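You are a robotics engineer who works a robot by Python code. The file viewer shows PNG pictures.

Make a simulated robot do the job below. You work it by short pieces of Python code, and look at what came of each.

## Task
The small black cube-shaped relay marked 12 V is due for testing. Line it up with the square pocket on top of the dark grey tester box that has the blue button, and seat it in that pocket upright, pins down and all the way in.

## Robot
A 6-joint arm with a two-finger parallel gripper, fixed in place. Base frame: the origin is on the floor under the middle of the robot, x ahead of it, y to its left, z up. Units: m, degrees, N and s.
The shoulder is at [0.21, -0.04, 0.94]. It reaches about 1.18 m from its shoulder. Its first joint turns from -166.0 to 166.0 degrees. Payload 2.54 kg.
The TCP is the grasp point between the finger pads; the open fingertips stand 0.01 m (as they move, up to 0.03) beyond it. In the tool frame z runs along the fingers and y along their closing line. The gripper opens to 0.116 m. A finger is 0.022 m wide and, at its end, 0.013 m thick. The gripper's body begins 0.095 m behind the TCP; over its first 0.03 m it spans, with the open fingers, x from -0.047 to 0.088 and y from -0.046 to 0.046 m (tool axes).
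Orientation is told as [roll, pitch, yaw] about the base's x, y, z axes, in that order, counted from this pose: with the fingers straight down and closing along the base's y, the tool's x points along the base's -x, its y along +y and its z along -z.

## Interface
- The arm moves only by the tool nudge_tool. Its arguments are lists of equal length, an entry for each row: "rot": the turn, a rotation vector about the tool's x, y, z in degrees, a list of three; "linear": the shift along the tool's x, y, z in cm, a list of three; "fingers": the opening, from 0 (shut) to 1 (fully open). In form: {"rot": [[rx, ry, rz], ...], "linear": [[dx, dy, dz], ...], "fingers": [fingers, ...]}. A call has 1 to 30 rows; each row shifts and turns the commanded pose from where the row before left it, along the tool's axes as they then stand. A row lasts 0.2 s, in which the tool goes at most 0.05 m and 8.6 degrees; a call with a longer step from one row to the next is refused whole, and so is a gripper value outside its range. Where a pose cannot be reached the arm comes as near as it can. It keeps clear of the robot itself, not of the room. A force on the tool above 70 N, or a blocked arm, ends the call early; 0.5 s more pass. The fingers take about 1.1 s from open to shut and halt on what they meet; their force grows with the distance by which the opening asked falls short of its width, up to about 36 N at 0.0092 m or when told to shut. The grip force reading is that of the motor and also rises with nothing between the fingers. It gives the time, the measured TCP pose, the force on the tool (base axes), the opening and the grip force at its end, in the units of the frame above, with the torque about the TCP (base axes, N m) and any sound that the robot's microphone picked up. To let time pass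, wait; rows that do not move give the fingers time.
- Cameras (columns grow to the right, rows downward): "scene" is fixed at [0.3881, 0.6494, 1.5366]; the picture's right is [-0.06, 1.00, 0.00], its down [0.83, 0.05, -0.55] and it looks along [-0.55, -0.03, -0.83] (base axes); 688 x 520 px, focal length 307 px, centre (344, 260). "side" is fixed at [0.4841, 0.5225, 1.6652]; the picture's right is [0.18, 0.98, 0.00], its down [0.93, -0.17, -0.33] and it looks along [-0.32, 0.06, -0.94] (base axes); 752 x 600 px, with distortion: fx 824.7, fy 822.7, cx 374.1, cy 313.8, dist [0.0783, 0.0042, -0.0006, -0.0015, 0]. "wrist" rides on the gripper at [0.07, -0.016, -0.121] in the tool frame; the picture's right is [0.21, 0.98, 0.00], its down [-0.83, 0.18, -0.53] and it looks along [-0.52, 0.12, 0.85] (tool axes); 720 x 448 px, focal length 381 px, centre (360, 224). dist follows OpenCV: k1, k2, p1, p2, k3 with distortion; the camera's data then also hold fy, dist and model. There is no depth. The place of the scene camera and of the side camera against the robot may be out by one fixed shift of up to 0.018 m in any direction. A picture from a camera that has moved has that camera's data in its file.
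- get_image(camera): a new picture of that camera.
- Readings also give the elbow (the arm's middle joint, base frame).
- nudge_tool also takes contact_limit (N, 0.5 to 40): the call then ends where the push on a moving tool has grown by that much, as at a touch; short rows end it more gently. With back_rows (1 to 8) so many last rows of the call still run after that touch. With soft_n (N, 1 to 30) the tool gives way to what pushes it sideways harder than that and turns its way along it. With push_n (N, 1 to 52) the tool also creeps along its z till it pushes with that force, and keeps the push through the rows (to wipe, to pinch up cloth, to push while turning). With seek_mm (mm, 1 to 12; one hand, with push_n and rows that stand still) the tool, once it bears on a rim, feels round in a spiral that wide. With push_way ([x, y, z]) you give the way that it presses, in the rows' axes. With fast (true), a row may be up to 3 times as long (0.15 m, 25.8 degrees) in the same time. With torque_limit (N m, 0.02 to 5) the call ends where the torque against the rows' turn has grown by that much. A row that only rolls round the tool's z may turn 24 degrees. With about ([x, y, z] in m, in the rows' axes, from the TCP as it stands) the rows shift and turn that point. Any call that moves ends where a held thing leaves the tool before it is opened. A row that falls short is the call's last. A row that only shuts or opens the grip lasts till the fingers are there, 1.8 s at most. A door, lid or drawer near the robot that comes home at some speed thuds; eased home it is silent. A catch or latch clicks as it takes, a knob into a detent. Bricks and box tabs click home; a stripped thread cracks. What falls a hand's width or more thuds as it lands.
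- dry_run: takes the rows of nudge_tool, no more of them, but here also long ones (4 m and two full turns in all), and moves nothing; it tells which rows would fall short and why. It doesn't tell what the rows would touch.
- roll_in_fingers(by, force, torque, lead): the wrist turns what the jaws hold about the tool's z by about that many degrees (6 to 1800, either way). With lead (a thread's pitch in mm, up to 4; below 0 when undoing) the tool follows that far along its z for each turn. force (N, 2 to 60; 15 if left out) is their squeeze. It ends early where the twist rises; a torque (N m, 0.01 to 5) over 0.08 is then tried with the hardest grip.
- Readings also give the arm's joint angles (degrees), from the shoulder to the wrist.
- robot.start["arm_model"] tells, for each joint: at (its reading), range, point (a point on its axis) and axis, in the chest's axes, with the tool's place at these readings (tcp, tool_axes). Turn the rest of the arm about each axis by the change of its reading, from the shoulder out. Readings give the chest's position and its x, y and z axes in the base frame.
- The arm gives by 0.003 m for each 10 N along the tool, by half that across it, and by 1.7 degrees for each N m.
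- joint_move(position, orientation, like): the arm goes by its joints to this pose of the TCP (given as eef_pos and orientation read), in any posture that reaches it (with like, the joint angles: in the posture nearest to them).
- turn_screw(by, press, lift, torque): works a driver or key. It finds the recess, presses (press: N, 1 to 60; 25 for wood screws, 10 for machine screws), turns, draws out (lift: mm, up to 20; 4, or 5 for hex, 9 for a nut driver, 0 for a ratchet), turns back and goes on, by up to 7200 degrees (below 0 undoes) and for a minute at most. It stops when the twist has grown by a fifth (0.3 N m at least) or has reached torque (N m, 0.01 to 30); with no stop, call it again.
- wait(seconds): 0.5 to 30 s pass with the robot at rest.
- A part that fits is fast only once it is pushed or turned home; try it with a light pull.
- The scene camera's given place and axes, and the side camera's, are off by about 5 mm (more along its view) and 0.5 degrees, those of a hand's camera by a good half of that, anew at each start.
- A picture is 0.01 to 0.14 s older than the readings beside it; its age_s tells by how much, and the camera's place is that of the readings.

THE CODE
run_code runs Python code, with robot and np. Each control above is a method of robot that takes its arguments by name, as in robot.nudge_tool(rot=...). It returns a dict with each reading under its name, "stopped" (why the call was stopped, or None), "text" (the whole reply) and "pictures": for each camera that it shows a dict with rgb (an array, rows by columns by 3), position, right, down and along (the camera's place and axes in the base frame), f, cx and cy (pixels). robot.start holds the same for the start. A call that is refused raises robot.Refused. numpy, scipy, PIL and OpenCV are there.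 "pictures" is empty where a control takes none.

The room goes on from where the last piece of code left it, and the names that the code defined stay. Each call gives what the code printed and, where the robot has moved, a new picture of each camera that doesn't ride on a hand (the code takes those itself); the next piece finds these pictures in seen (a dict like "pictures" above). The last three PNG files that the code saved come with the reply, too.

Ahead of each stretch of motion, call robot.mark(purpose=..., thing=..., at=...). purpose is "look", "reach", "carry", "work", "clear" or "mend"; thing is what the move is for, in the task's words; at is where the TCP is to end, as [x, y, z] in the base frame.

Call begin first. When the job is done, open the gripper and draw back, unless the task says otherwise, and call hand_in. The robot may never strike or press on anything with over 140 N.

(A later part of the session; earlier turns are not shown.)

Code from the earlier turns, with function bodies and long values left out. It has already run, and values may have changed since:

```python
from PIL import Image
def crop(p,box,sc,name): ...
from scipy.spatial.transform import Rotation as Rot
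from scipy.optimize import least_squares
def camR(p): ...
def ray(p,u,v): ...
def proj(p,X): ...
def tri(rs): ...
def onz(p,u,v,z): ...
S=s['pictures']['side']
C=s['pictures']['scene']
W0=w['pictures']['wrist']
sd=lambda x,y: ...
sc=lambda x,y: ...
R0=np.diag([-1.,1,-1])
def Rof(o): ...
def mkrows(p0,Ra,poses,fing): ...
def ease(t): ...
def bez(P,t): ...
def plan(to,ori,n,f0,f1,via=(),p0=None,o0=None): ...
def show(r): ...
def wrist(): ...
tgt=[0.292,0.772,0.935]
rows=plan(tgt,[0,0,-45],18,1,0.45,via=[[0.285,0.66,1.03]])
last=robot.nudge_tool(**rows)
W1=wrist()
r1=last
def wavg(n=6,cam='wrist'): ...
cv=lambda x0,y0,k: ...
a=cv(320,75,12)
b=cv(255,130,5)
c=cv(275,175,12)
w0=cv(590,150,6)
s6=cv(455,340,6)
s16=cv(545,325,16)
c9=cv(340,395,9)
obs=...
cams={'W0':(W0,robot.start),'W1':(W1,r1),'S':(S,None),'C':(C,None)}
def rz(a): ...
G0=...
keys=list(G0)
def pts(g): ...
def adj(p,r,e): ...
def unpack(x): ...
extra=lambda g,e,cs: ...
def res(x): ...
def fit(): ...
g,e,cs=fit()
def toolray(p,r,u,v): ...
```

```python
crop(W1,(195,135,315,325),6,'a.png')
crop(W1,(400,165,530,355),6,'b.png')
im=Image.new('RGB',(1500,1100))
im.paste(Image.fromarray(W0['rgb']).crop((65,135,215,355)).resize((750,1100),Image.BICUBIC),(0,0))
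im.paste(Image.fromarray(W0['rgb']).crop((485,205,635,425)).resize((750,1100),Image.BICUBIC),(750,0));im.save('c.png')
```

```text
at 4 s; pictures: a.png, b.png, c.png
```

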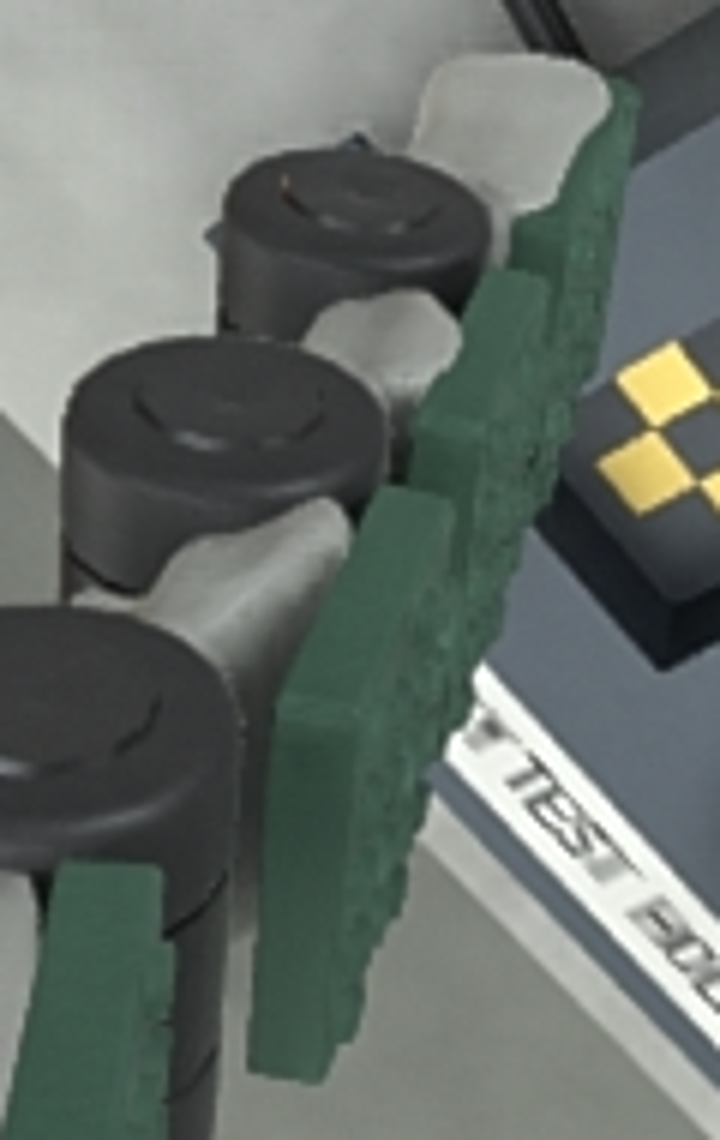

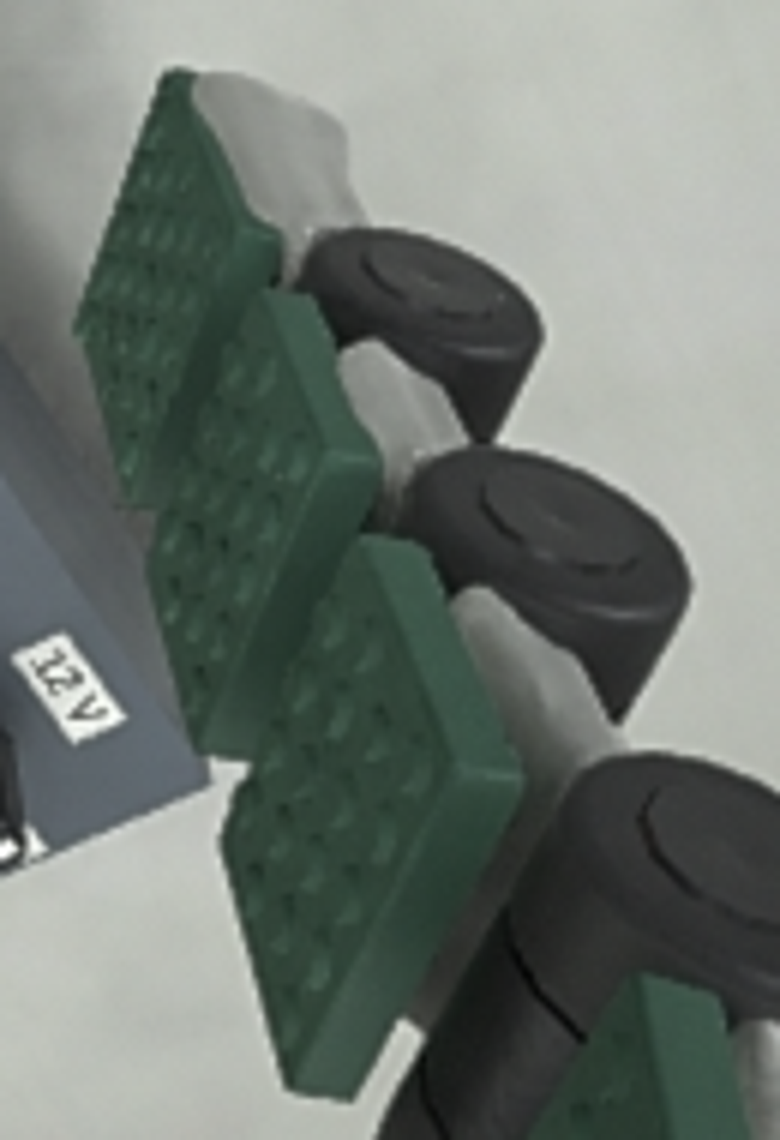

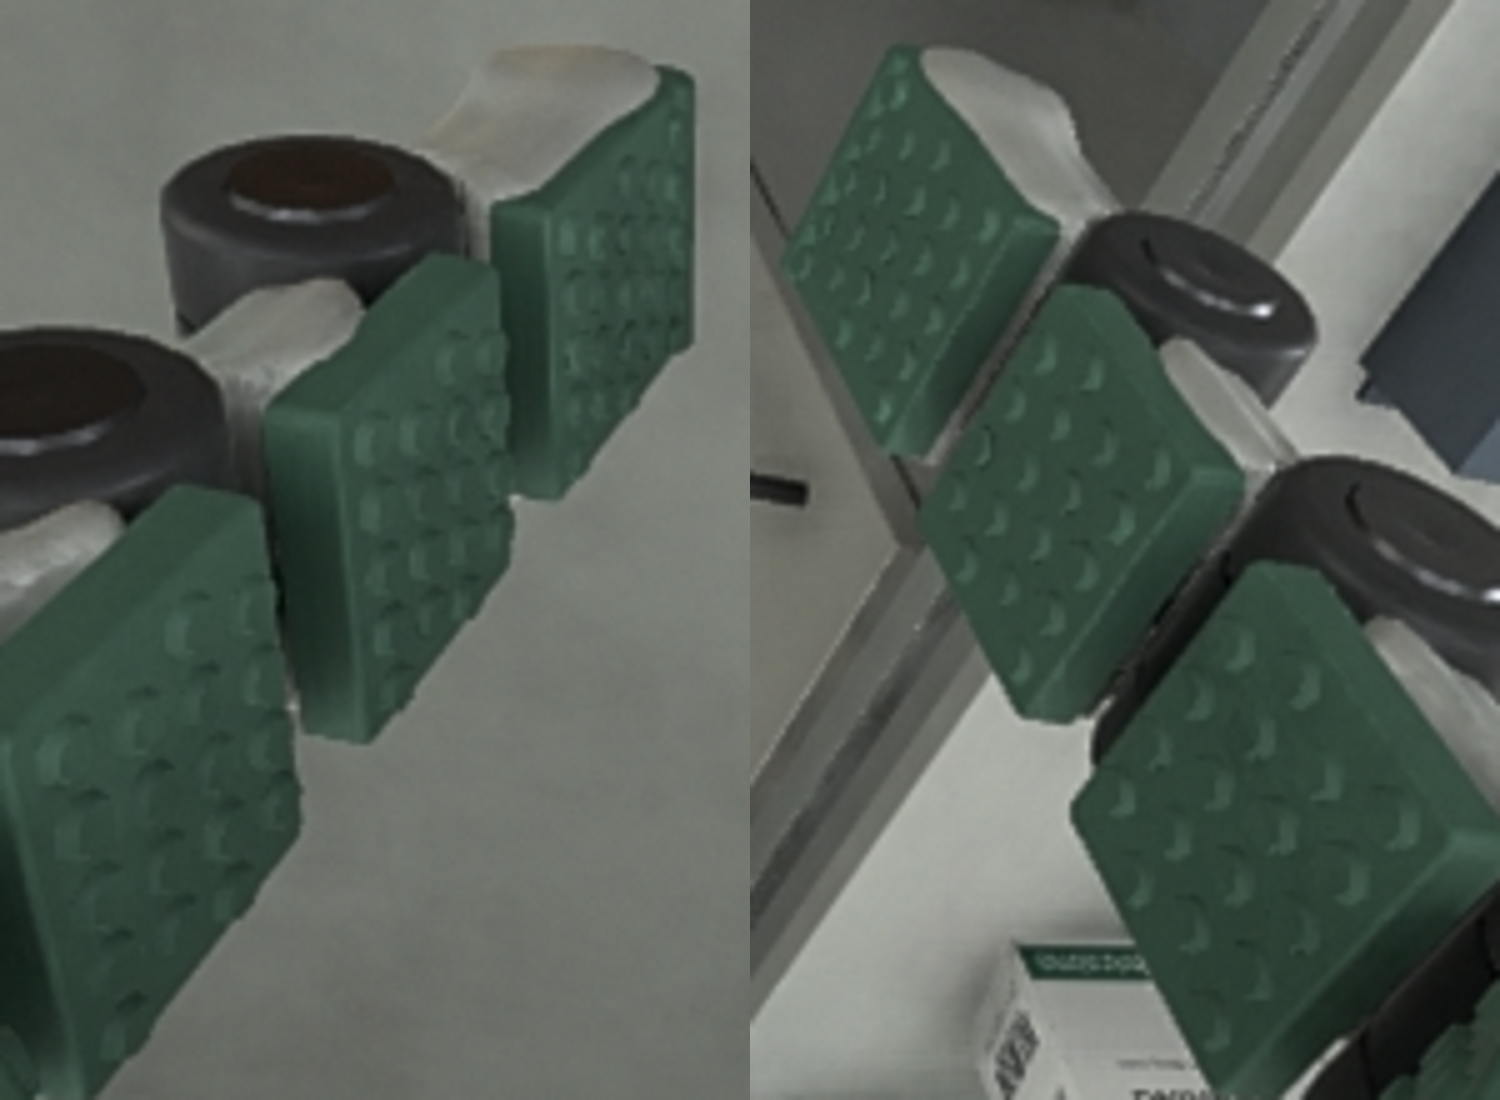

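```python
fl=cv(195,135,6);fr=cv(400,165,6);gl=cv(65,135,5);gr=cv(485-150,205,5)
FO=[]
def addf(i,f,sy,d):
    for k,uv in d.items(): FO.append((i,k[:2],1 if k[2]=='n' else -1,sy,f(*uv)))
addf('W1',fl,-1,dict(t1n=(640,88),b1n=(565,228),t2n=(549,277),b2n=(480,428),t3n=(452,500),b3n=(360,708),b3f=(325,1083)))
addf('W1',fr,1,dict(t1n=(165,68),t1f=(73,333),b1n=(243,225),b1f=(122,507),t2n=(265,291),t2f=(146,568),b2n=(325,452),b2f=(198,755),t3n=(360,536),t3f=(219,838),b3n=(452,768),b3f=(288,1095)))
addf('W0',gl,-1,dict(t1n=(695,72),t1f=(694,345),b1n=(545,205),b1f=(557,500),t2n=(495,263),t2f=(513,555),b2n=(335,415),b2f=(368,745),t3n=(260,497),t3f=(303,830),b3n=(5,745)))
addf('W0',gr,1,dict(t1n=(890,44),t1f=(780,270),b1n=(1022,215),b1f=(885,453),t2n=(1057,284),t2f=(915,522),b2n=(1195,473),b2f=(1020,718),t3n=(1252,561),t3f=(1068,812),b3n=(1455,835)))
def intool(p,r):
    T=Rof(r['orientation']);q=dict(p);q['position']=T.T@(p['position']-r['eef_pos'])
    for k in('right','down','along'):q[k]=T.T@p[k]
    return q
WT=intool(W1,r1);print(WT['position'],camR(WT).T, intool(W0,robot.start)['position'],camR(intool(W0,robot.start)).T)
G0.update(zt1=.023,zb1=.002,zt2=-.005,zb2=-.02,zt3=-.028,zb3=-.04,dz0=-.012,hw=.011,dy0=0,dy1=0);keys=list(G0)
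def extra(g,e,cs):
    cam=adj(WT,None,e[0])
    X=np.array([[sx*g['hw'],sy*((.1159/2+g['dy0']) if i=='W0' else (.0523/2+g['dy1'])),g['z'+k]+(g['dz0'] if i=='W0' else 0)] for i,k,sx,sy,uv in FO])
    r=(proj(cam,X)-np.array([f[4] for f in FO]))/0.7
    return list(r.ravel())+[(g['hw']-.0108)/.0004,(g['dy0']-.0003)/.0005,(g['dy1']-g['dy0'])/.0002]
g,e,cs=fit()
print(np.round(extra(g,e,cs),1))
cam=adj(WT,None,e[0])
# knuckle cap centres, using mirror symmetry
for l,r_ in (((357,195),(428,278)),((230,402),(562,520))):
    o1,d1=ray(cam,*fl(*l));o2,d2=ray(cam,*fr(*r_));M=np.array([1,-1,1]);print(tri([(o1*M,d1*M),(o2,d2)]))
```

```text
[ 0.0704 -0.0151 -0.1206] [[ 0.2143  0.9768 -0.0001]
 [-0.826   0.1811 -0.5338]
 [-0.5214  0.1144  0.8456]] [ 0.0707 -0.0157 -0.1206] [[ 0.2146  0.9767 -0.0012]
 [-0.8247  0.1806 -0.5359]
 [-0.5232  0.116   0.8443]]
{'px': (0.3232, 0.0005), 'py': (0.7149, 0.0005), 'zt': (0.8408, 0.0021), 'yaw': (-0.1839, 0.0996), 'pw': (0.0334, 0.0002), 'pd': (0.0138, 0.0005), 'zb': (0.8013, 0.0021), 'x0': (-0.0348, 0.0002), 'x1': (0.1045, 0.0003), 'y0': (-0.0497, 0.0003), 'y1': (0.04, 0.0002), 'lx0': (-0.0202, 0.0003), 'lx1': (0.0901, 0.0003), 'ly0': (-0.0449, 0.0003), 'ly1': (-0.0326, 0.0003), 'blx': (0.0452, 0.0003), 'bly': (-0.0151, 0.0003), 'blz': (0.007, 0.0004), 'l12x': (0.0812, 0.0004), 'l12y': (0.0322, 0.0003), 'rx': (0.2895, 0.0005), 'ry': (0.7752, 0.0004), 'rzt': (0.8374, 0.0022), 'ryaw': (-46.0878, 0.2974), 'rw': (0.0277, 0.0002), 'rh': (0.0269, 0.0009), 'zt1': (0.0267, 0.0021), 'zb1': (0.0031, 0.0021), 'zt2': (-0.0039, 0.002), 'zb2': (-0.0217, 0.002), 'zt3': (-0.0286, 0.002), 'zb3': (-0.0461, 0.002), 'dz0': (-0.0191, 0.0002), 'hw': (0.0107, 0.0001), 'dy0': (0.0015, 0.0003), 'dy1': (0.0019, 0.0002)}
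[[-0.0009 -0.0004 -0.0007  0.7897  0.2505 -0.3123]
 [ 0.0014  0.0021 -0.0044 -0.1798  0.1756  0.1124]
 [-0.0053  0.001  -0.0126  0.168   0.0762 -0.0265]
 [ 0.0002  0.      0.0002 -0.131   0.0183  0.0391]
 [-0.0002 -0.     -0.0002  0.0039 -0.0402  0.0357]]
[0.0004 0.0002 0.0019 0.0879 0.0734 0.0381]
rms 1.0647063280535012 5.209249523917298
[-5.2 -1.3 -0.6 -1.  -1.6 -0.6  0.6 -0.4  0.7 -0.7  2.   1.9  1.1  1.8
  3.5  0.6  4.1 -1.9 -0.9  1.1  2.9 -0.1 -1.  -1.2  0.8  0.5 -0.3  0.3
 -0.9  0.3 -1.7 -1.3 -1.   0.8 -2.4 -0.1 -2.7  0.5 -2.5 -0.4 -3.  -3.8
  0.7  1.2 -0.2  0.   0.3 -0.8 -0.8  1.8  0.8  1.1  0.7  0.5  0.3 -0.5
  0.3  1.3  1.8 -0.   2.  -0.5  2.3 -3.2 -1.1  0.5 -0.3 -0.6  1.4 -1.3
  0.8 -0.9 -0.3 -1.  -0.2  1.2  1.2 -0.6 -0.5  1.2 -1.   1.5 -0.2  2.5
  2. ]
(array([0.0113, 0.0395, 0.0003]), [0.0001, 0.0001])
(array([ 0.0124,  0.0391, -0.0267]), [0.0001, 0.0001])
at 4 s; pictures: none, as the robot has not moved
```

```python
for k in ('t1','b1','t2','b2','t3','b3'): G0['dy'+k]=0;G0['hw'+k]=0
G0['tilt']=0
keys=list(G0)
def extra(g,e,cs):
    cam=adj(WT,None,e[0])
    X=np.array([[sx*(g['hw']+g['hw'+k]),sy*(g['dy'+k]+((.1159/2+g['dy0']+g['tilt']*g['z'+k]) if i=='W0' else (.0523/2+g['dy1']))),g['z'+k]+(g['dz0'] if i=='W0' else 0)] for i,k,sx,sy,uv in FO])
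    r=(proj(cam,X)-np.array([f[4] for f in FO]))/0.7
    ks=('t1','b1','t2','b2','t3','b3')
    return list(r.ravel())+[(g['hw']-.0108)/.0004,(g['dy0']-.0005)/.001,(g['dy1']-g['dy0'])/.0003,g['tilt']/.01]+[g['dy'+k]/.001 for k in ks]+[g['hw'+k]/.0005 for k in ks]
g,e,cs=fit()
print(np.round(extra(g,e,cs),1))
```

```text
{'px': (0.3242, 0.0006), 'py': (0.7146, 0.0005), 'zt': (0.8434, 0.0021), 'yaw': (0.0689, 0.1033), 'pw': (0.0334, 0.0002), 'pd': (0.0138, 0.0005), 'zb': (0.8042, 0.0022), 'x0': (-0.0346, 0.0002), 'x1': (0.1046, 0.0003), 'y0': (-0.05, 0.0003), 'y1': (0.04, 0.0002), 'lx0': (-0.0201, 0.0003), 'lx1': (0.0901, 0.0003), 'ly0': (-0.0451, 0.0003), 'ly1': (-0.0329, 0.0003), 'blx': (0.0452, 0.0003), 'bly': (-0.0152, 0.0003), 'blz': (0.0069, 0.0004), 'l12x': (0.0812, 0.0004), 'l12y': (0.0319, 0.0003), 'rx': (0.2904, 0.0006), 'ry': (0.7747, 0.0005), 'rzt': (0.8398, 0.0022), 'ryaw': (-45.9539, 0.2979), 'rw': (0.0275, 0.0002), 'rh': (0.026, 0.0009), 'zt1': (0.0238, 0.0023), 'zb1': (0.0018, 0.0022), 'zt2': (-0.0051, 0.0022), 'zb2': (-0.0224, 0.0021), 'zt3': (-0.0292, 0.0021), 'zb3': (-0.0464, 0.002), 'dz0': (-0.0188, 0.0002), 'hw': (0.0108, 0.0002), 'dy0': (0.0013, 0.0006), 'dy1': (0.0015, 0.0004), 'dyt1': (-0.0013, 0.0004), 'hwt1': (0.0003, 0.0002), 'dyb1': (0.0001, 0.0004), 'hwb1': (0.0001, 0.0002), 'dyt2': (0.0001, 0.0004), 'hwt2': (-0.0002, 0.0002), 'dyb2': (0.0005, 0.0004), 'hwb2': (-0.0001, 0.0002), 'dyt3': (0.0005, 0.0004), 'hwt3': (-0.0002, 0.0002), 'dyb3': (0.0009, 0.0004), 'hwb3': (-0.0, 0.0002), 'tilt': (0.0021, 0.0033)}
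[[ 0.0001 -0.0008 -0.0005  0.1274  0.2979 -0.4033]
 [ 0.0027  0.0017 -0.0016 -0.2128  0.15   -0.0963]
 [-0.0045  0.0009 -0.01    0.1313 -0.0224 -0.1582]
 [ 0.0001  0.      0.0001 -0.0326  0.0053  0.0528]
 [-0.0001 -0.     -0.0001  0.0181 -0.0096 -0.0039]]
[0.0006 0.0002 0.0019 0.1139 0.0753 0.0396]
rms 0.5608817449269373 2.2160127161107033
[-0.2 -0.4  0.5 -1.6 -0.4  0.2  0.4 -0.5  0.2 -0.1 -0.2  1.3 -0.8  0.5
  0.2 -0.1 -0.1 -0.2 -0.8  0.4  2.2  0.1 -1.6 -0.7  0.2 -0.1  0.7  0.6
 -0.3 -0.1 -0.9 -0.3 -0.2 -0.   0.4  0.1 -0.7 -0.3  0.2  0.7 -0.3  0.1
  0.3  0.6 -0.3  0.6  0.4  0.3 -0.4  1.4 -0.1  1.   0.3 -0.4 -0.3  0.3
  0.1 -0.2  0.3 -1.2  0.8  0.1 -0.6 -0.6 -0.2  0.4 -0.7 -0.2  1.2 -0.3
  0.6 -1.4  0.3 -0.8 -0.1  0.3  1.1  0.1 -0.3 -0.3 -0.5  0.4 -0.1  0.8
  0.7  0.2 -1.3  0.1  0.1  0.5  0.5  0.9  0.5  0.2 -0.4 -0.1 -0.4 -0. ]
at 4 s; pictures: none, as the robot has not moved
```

```python
tgt=[0.2898,0.7753,0.851]
robot.mark(purpose='reach',thing='black 12 V relay',at=tgt)
last=robot.nudge_tool(**plan(tgt,[0,0,-46],8,0.45,0.38));show(last)
W2=wrist();r2=last
Image.fromarray(W2['rgb']).resize((1440,896),Image.BICUBIC).save('a.png')
crop(W2,(280,110,450,260),7,'b.png')
P=pts(g);c2=adj(W2,r2,e[0])
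for k in('rT','rR','rB','rL','rTb','rRb','bTR'):print(k,(proj(c2,P[k])[0]+.5-[280,110])*7)
```

```text
{'stopped': None, 'time': 7.0, 'eef_pos': [0.2875, 0.776, 0.852], 'orientation': [0.0, 0.2, -46.3], 'contact_force': [0.3, -1.1, 0.8], 'ft_torque': [-0.03, -0.01, -0.02], 'opening': 0.0433, 'gripper_force': 0.0, 'joint angles': [-84.5, 50.3, 0.0, 108.4, 0.0, 89.8, 130.7], 'elbow': [0.2422, 0.3001, 1.2215], "joints allow a turn about the tool's z of": [40.0, -300.0]}
rT [363.6628 402.7693]
rR [853.4022 503.4535]
rB [728.6389 904.8496]
rL [280.3837 821.3512]
rTb [389.7733 234.3511]
rRb [815.4089 325.1511]
bTR [259.3563 854.466 ]
at 7 s; pictures: scene, side, a.png, b.png
```

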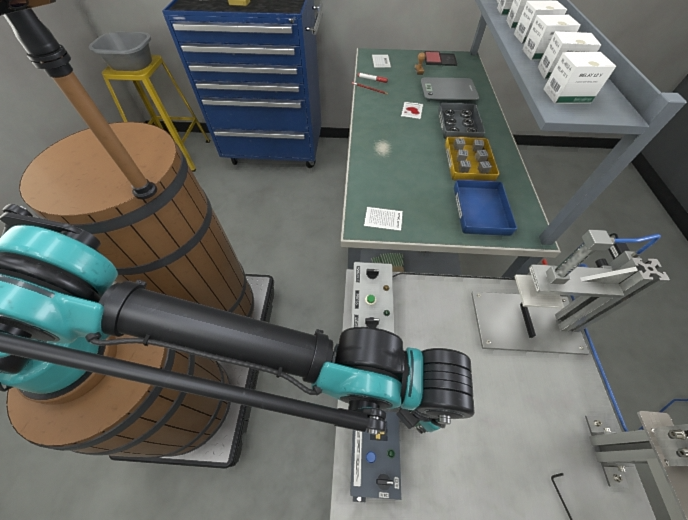

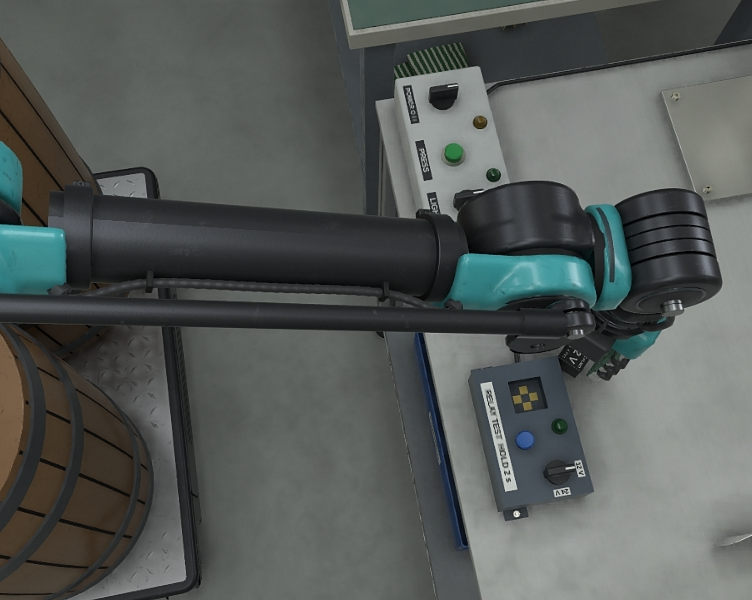

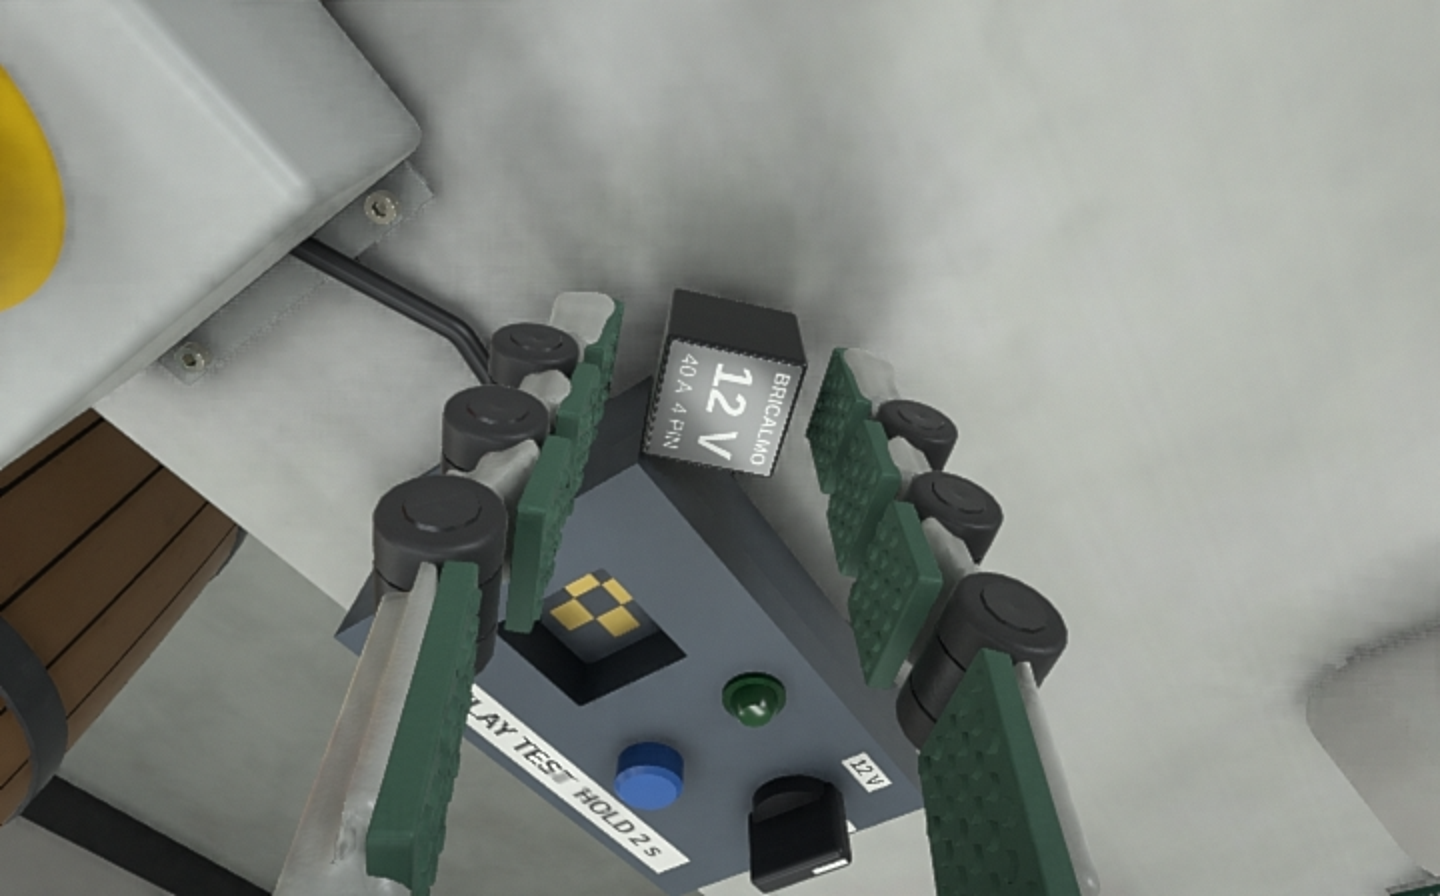

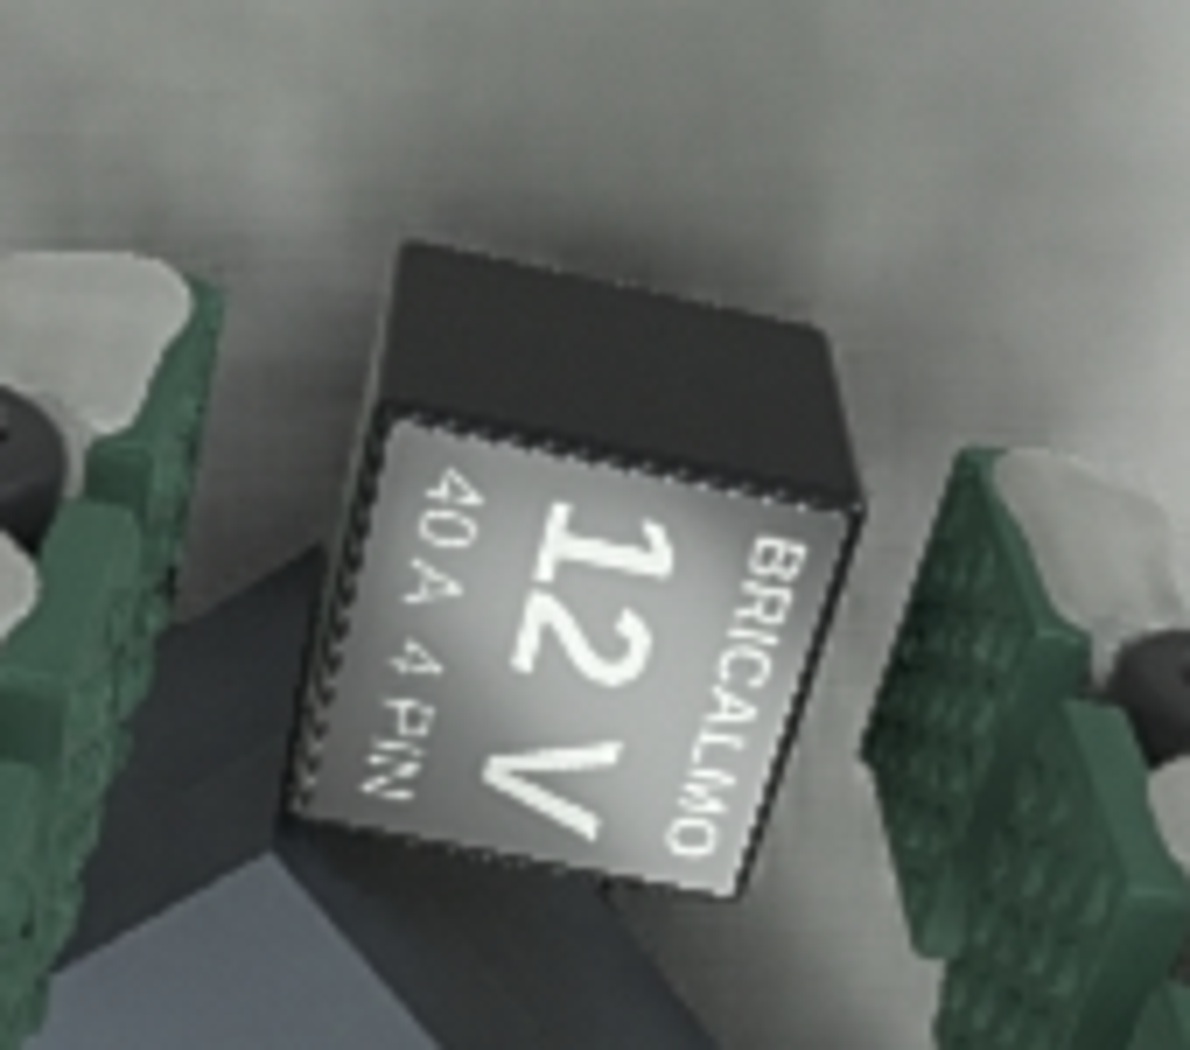

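```python
b7=cv(280,110,7);h2=cv(0,0,2)
obs['W2']=dict(rT=b7(377,402),rR=b7(866,503),rB=b7(742,903),rL=b7(283,820),rTb=b7(402,238),rRb=b7(824,328),bTR=b7(271,848),bTRb=b7(322,543),bTL=h2(335,636),pBR=h2(686,655),pBL=h2(581,706),pBLb=h2(589,663),lBR=h2(690,860),lBL=h2(657,876),l12=h2(866,773))
cams['W2']=(W2,r2)
g,e,cs=fit()
T=Rof(r2['orientation']);print('relay top in tool',T.T@(np.array([g['rx'],g['ry'],g['rzt']])-r2['eef_pos']),'box corner',T.T@(pts(g)['bTR']-r2['eef_pos']))
cam=adj(WT,None,e[0])
for uv,x in ((b7(958,448),.011),(b7(858,752),-.011),(b7(226,288),.011)):
    o,d=ray(cam,*uv);print(o+d*(x-o[0])/d[0])
```

```text
{'px': (0.3243, 0.0005), 'py': (0.715, 0.0004), 'zt': (0.8428, 0.002), 'yaw': (-0.0009, 0.0859), 'pw': (0.0333, 0.0002), 'pd': (0.0141, 0.0003), 'zb': (0.8032, 0.0021), 'x0': (-0.0348, 0.0002), 'x1': (0.1046, 0.0003), 'y0': (-0.0499, 0.0002), 'y1': (0.0399, 0.0002), 'lx0': (-0.0202, 0.0002), 'lx1': (0.0901, 0.0003), 'ly0': (-0.0453, 0.0002), 'ly1': (-0.0329, 0.0002), 'blx': (0.0451, 0.0003), 'bly': (-0.0152, 0.0003), 'blz': (0.0069, 0.0004), 'l12x': (0.0812, 0.0003), 'l12y': (0.0318, 0.0002), 'rx': (0.2903, 0.0005), 'ry': (0.7751, 0.0004), 'rzt': (0.8396, 0.0021), 'ryaw': (-46.0791, 0.196), 'rw': (0.0275, 0.0001), 'rh': (0.0256, 0.0004), 'zt1': (0.0241, 0.0023), 'zb1': (0.002, 0.0022), 'zt2': (-0.0049, 0.0022), 'zb2': (-0.0222, 0.0021), 'zt3': (-0.0291, 0.0021), 'zb3': (-0.0463, 0.002), 'dz0': (-0.0189, 0.0002), 'hw': (0.0107, 0.0002), 'dy0': (0.0013, 0.0006), 'dy1': (0.0015, 0.0004), 'dyt1': (-0.0012, 0.0004), 'hwt1': (0.0003, 0.0002), 'dyb1': (0.0001, 0.0004), 'hwb1': (0.0001, 0.0002), 'dyt2': (0.0001, 0.0004), 'hwt2': (-0.0002, 0.0002), 'dyb2': (0.0005, 0.0004), 'hwb2': (-0.0001, 0.0002), 'dyt3': (0.0005, 0.0004), 'hwt3': (-0.0002, 0.0002), 'dyb3':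 (0.0009, 0.0004), 'hwb3': (-0.0, 0.0002), 'tilt': (0.0032, 0.0032)}
[[-0.0002 -0.0008 -0.0005  0.2694  0.3037 -0.3819]
 [ 0.0033  0.0012 -0.0022 -0.1477  0.1994 -0.0642]
 [-0.0045  0.0011 -0.0102  0.1351  0.0111 -0.1233]
 [ 0.0001  0.      0.0002 -0.0584  0.0122  0.0605]
 [-0.      0.0001 -0.0002  0.0155  0.0178  0.0225]
 [-0.0001 -0.0002  0.      0.0418 -0.0339 -0.0205]]
[0.0006 0.0002 0.0019 0.0866 0.0681 0.0383]
rms 0.627632562192609 2.926614487847827
relay top in tool [-0.0026  0.0014  0.0124] box corner [-0.0166 -0.0131  0.0091]
[0.011  0.0218 0.0242]
[-0.011   0.0221  0.025 ]
[ 0.011  -0.0222  0.0248]
at 7 s; pictures: none, as the robot has not moved
```

```python
robot.mark(purpose='reach',thing='black 12 V relay',at=[0.2894,0.776,0.850])
fg=0.17
last=robot.nudge_tool(rot=[[0,0,0]]*2,linear=[[-0.13,0.13,0.2],[0,0,0]],fingers=[0.31,fg]);show(last)
W3=wrist();r3=last
crop(W3,(280,110,450,260),7,'b.png')
```

```text
{'stopped': None, 'time': 8.4, 'eef_pos': [0.2908, 0.7749, 0.8485], 'orientation': [-0.1, 0.1, -46.3], 'contact_force': [-1.2, 0.3, -0.1], 'ft_torque': [-0.01, 0.02, 0.03], 'opening': 0.028, 'gripper_force': 28.3, 'joint angles': [-84.4, 50.5, 0.0, 108.6, 0.1, 90.0, 130.6], 'elbow': [0.2442, 0.3016, 1.2221], "joints allow a turn about the tool's z of": [40.0, -300.0]}
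at 8 s; pictures: scene, side, b.png
```

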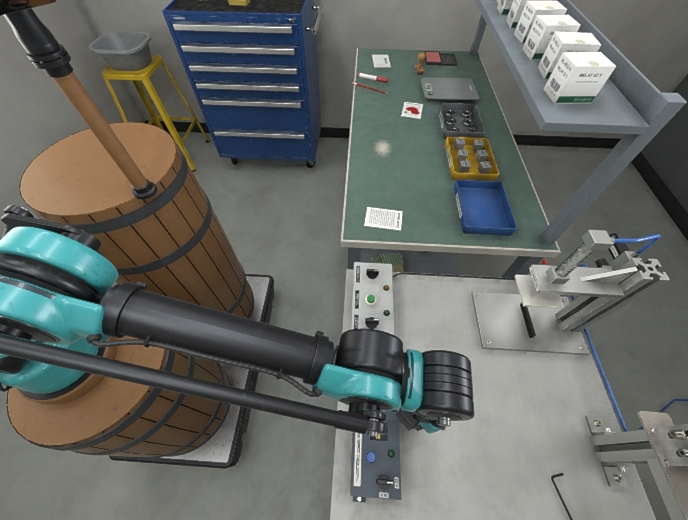

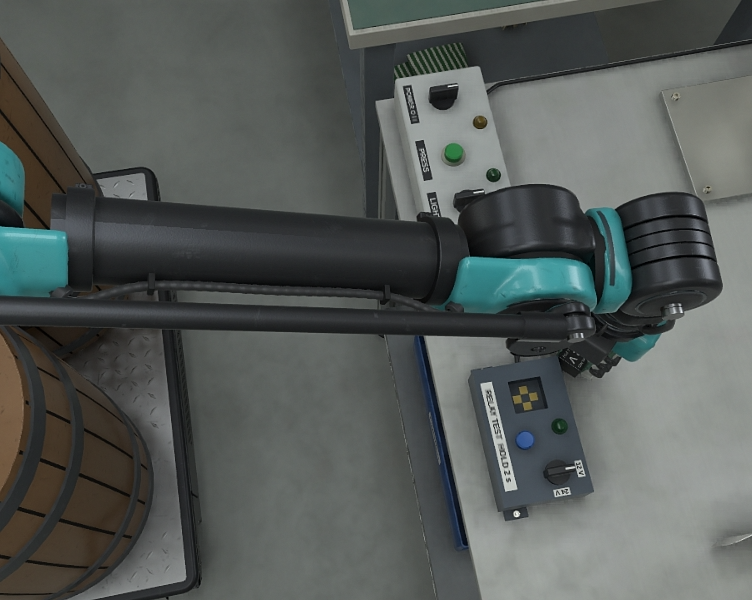

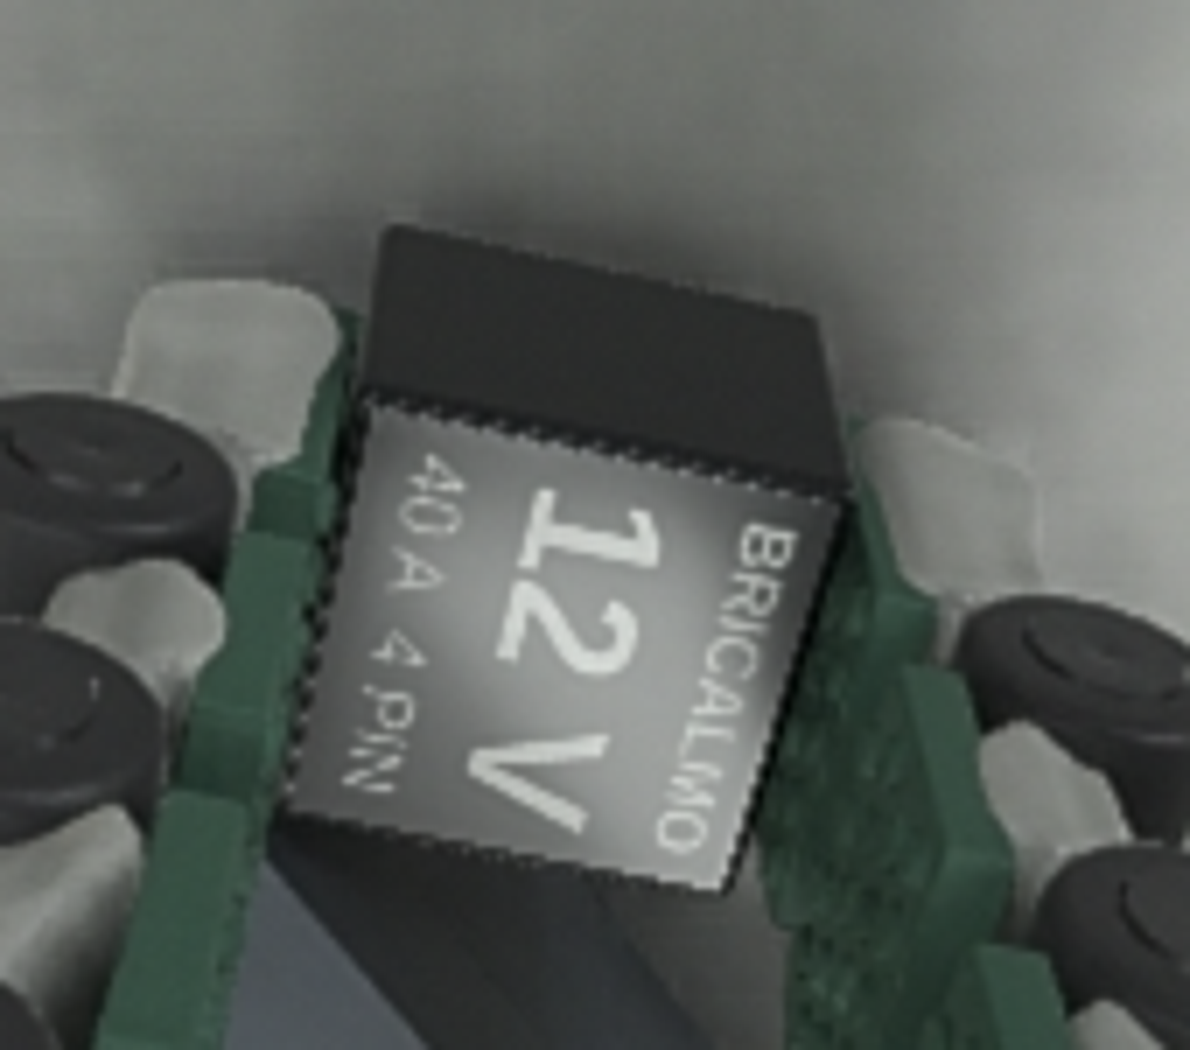

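```python
def relay_in_tool(uvs):
    cam=adj(WT,None,e[0]);h=g['rw']/2
    L=dict(rT=(h,-h,0),rR=(h,h,0),rB=(-h,h,0),rL=(-h,-h,0),rTb=(h,-h,g['rh']),rRb=(h,h,g['rh']))
    f=least_squares(lambda x:(proj(cam,Rot.from_rotvec(x[3:],degrees=True).apply(np.array([L[k] for k in uvs]))+x[:3])-np.array(list(uvs.values()))).ravel(),[0,0,.01,0,0,0],x_scale='jac')
    return f.x,np.abs(f.fun).max()
x,er=relay_in_tool(dict(rT=b7(360,388),rR=b7(855,492),rB=b7(730,897),rL=b7(272,813),rTb=b7(386,223),rRb=b7(817,314)));print(x,er)
p0=np.array(last['eef_pos']);tgt=np.array([g['px']+x[0],g['py']-x[1],0.900]);print(tgt)
n=16;poses=[]
for i in range(n):
    u=(i+1)/n
    up=ease(min(1,u/0.5));lat=ease(np.clip((u-0.3)/0.62,0,1));dn=ease(np.clip((u-0.62)/0.38,0,1))
    q=p0+(tgt-p0)*lat;q[2]=p0[2]+(0.918-p0[2])*up-0.018*dn
    poses.append((q,Rof(np.array(last['orientation'])*(1-lat))))
rows=mkrows(p0,Rof(last['orientation']),poses,[fg]*n)
print(np.array([p for p,_ in poses]),np.abs(rows['rot']).max())
assert np.linalg.norm(x[:2])<0.003
robot.mark(purpose='carry',thing='black 12 V relay',at=[float(tgt[0]),float(tgt[1]),0.874])
last=robot.nudge_tool(**rows);show(last)
W4=wrist();r4=last
Image.fromarray(W4['rgb']).resize((1440,896),Image.BICUBIC).save('a.png')
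crop(W4,(280,90,450,260),7,'b.png')
```

```text
[-0.0013  0.      0.0114  0.0366  0.0644 -0.1253] 0.36808926252018637
[0.323 0.715 0.9  ]
[[0.2908 0.7749 0.8515]
 [0.2908 0.7749 0.8594]
 [0.2908 0.7749 0.8705]
 [0.2908 0.7749 0.8833]
 [0.2908 0.7748 0.896 ]
 [0.2921 0.7725 0.9071]
 [0.2948 0.7674 0.915 ]
 [0.2987 0.7602 0.918 ]
 [0.3032 0.7518 0.918 ]
 [0.3081 0.7428 0.918 ]
 [0.3128 0.7339 0.9165]
 [0.3171 0.726  0.9131]
 [0.3204 0.7198 0.9088]
 [0.3225 0.7159 0.9046]
 [0.323  0.715  0.9013]
 [0.323  0.715  0.9   ]] 6.9580359142249755
{'stopped': None, 'time': 11.8, 'eef_pos': [0.3214, 0.7157, 0.9007], 'orientation': [0.2, -0.1, 0.1], 'contact_force': [-0.7, -1.0, -1.3], 'ft_torque': [-0.03, -0.01, 0.02], 'opening': 0.028, 'gripper_force': 28.1, 'joint angles': [-81.6, 40.3, 0.0, 109.4, -0.1, 89.7, 81.6], 'elbow': [0.2497, 0.2448, 1.279], "joints allow a turn about the tool's z of": [90.0, -250.0]}
at 12 s; pictures: scene, side, a.png, b.png
```

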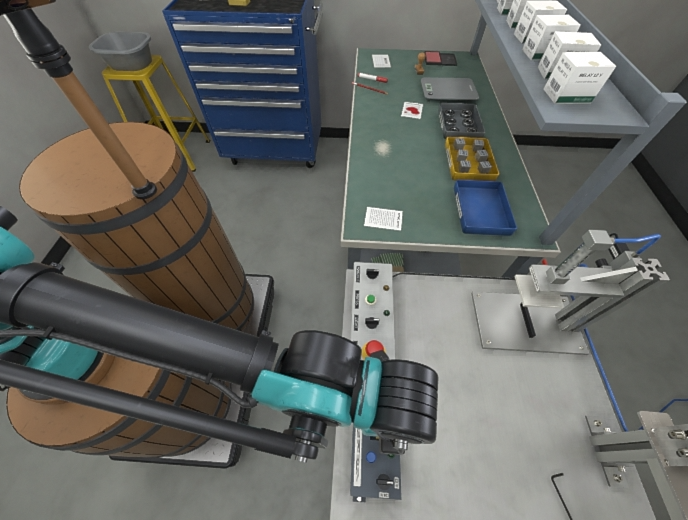

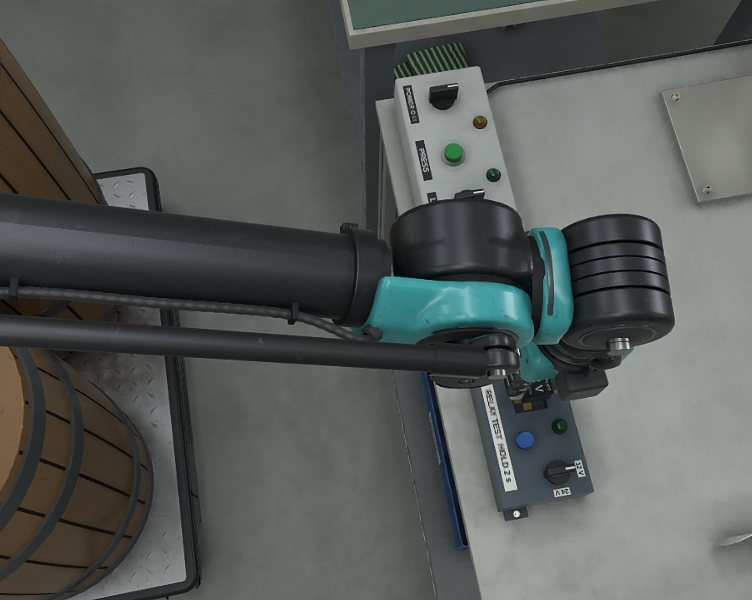

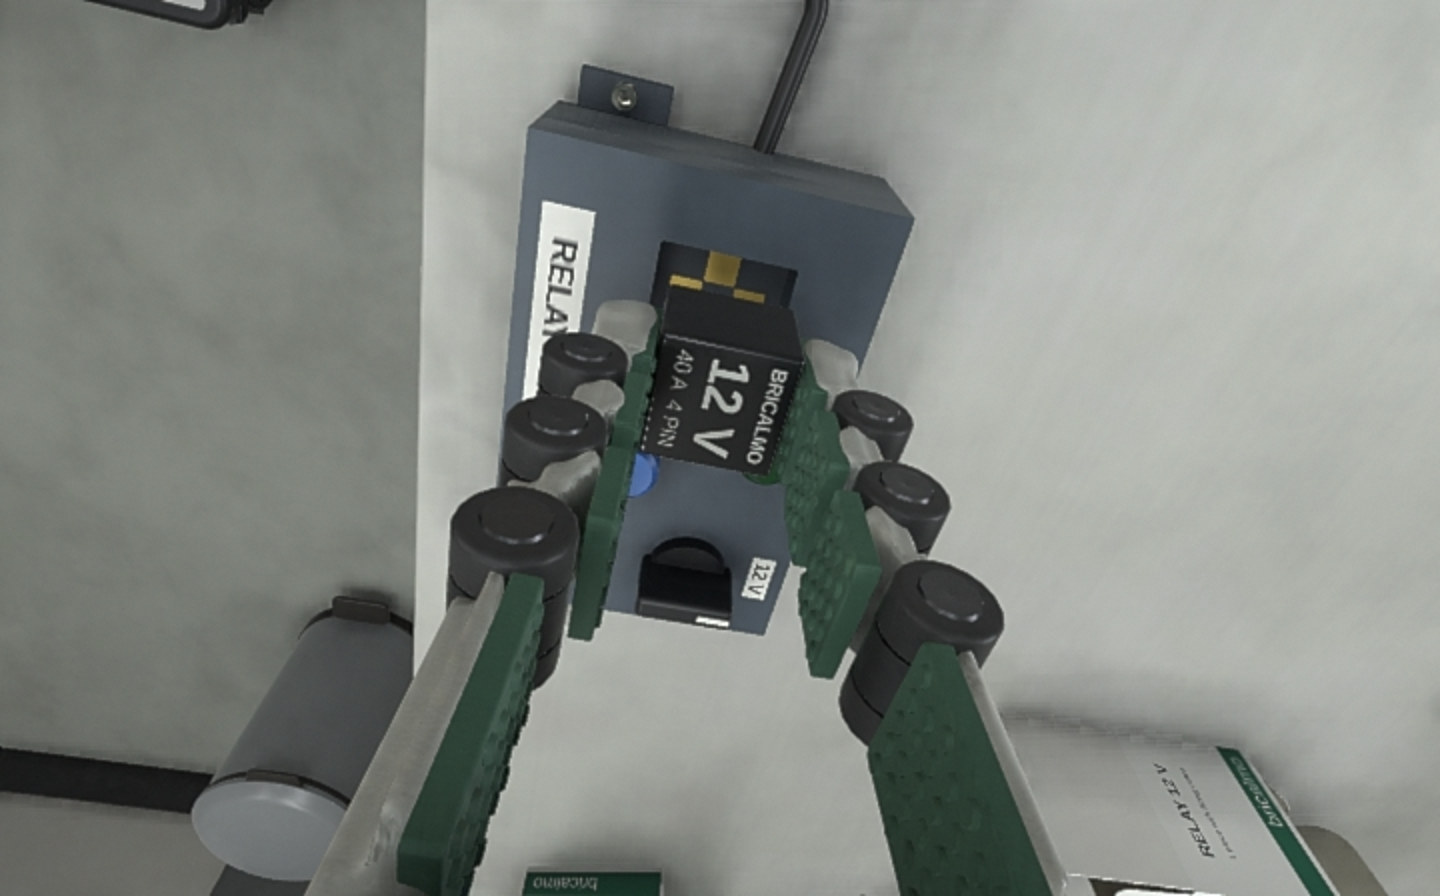

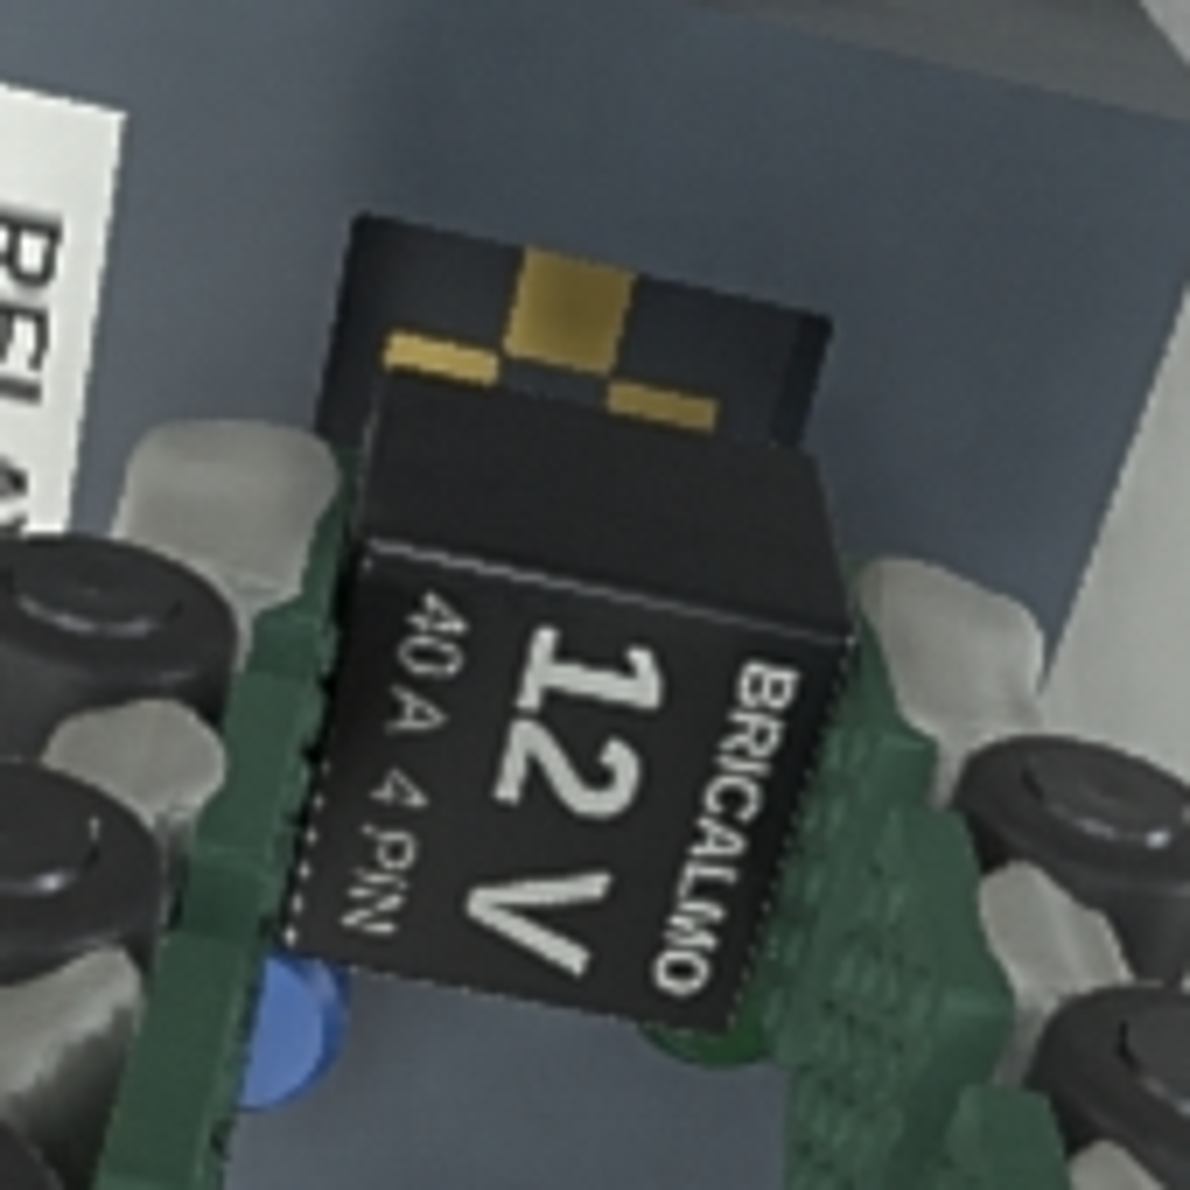

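```python
b8=cv(280,90,7)
o4=dict(pTL=b8(356,211),pTR=b8(835,317),lTR=b8(126,112),lTL=h2(542.5,201),bTL=h2(528,127),bTR=h2(914.5,218),bTLb=h2(558,100),bTRb=h2(884,178),bBR=h2(764,634),l12=h2(759,580))
def box_in_tool(o,r):
    P=pts(g);pc=np.array([g['px'],g['py'],g['zt']]);cam=adj(WT,None,e[0])
    L=np.array([R0@(P[k]-pc) for k in o])
    f=least_squares(lambda x:(proj(cam,Rot.from_rotvec(x[3:],degrees=True).apply(L)+x[:3])-np.array(list(o.values()))).ravel(),[0,0,.06,0,0,0],x_scale='jac')
    return f.x,np.abs(f.fun).max()
xb,er=box_in_tool(o4,r4);print('pocket in tool',xb,er)
x,er=relay_in_tool(dict(rT=b8(361,530),rR=b8(856,632),rB=b8(730,1037),rL=b8(272,953),rTb=b8(386,364),rRb=b8(817,455)));print('relay in tool',x,er)
print('by readings',Rof(r4['orientation']).T@(np.array([g['px'],g['py'],g['zt']])-r4['eef_pos']))
for W,r in((W0,robot.start),(W1,r1),(W2,r2),(W3,r3),(W4,r4)):print(intool(W,r)['position'])
crop(seen['side'],(480,350,600,450),9,'a.png')
```

```text
pocket in tool [-0.0019 -0.0006  0.0578  0.6513  0.3576 -0.0481] 0.9664313983271029
relay in tool [-0.0014  0.0001  0.0115  0.1496  0.0668 -0.0788] 0.4612636697307835
by readings [-0.0028 -0.0009  0.0579]
[ 0.0707 -0.0157 -0.1206]
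[ 0.0704 -0.0151 -0.1206]
[ 0.0703 -0.0145 -0.1208]
[ 0.071 -0.015 -0.123]
[ 0.0678 -0.0163 -0.1225]
at 12 s; pictures: a.png
```

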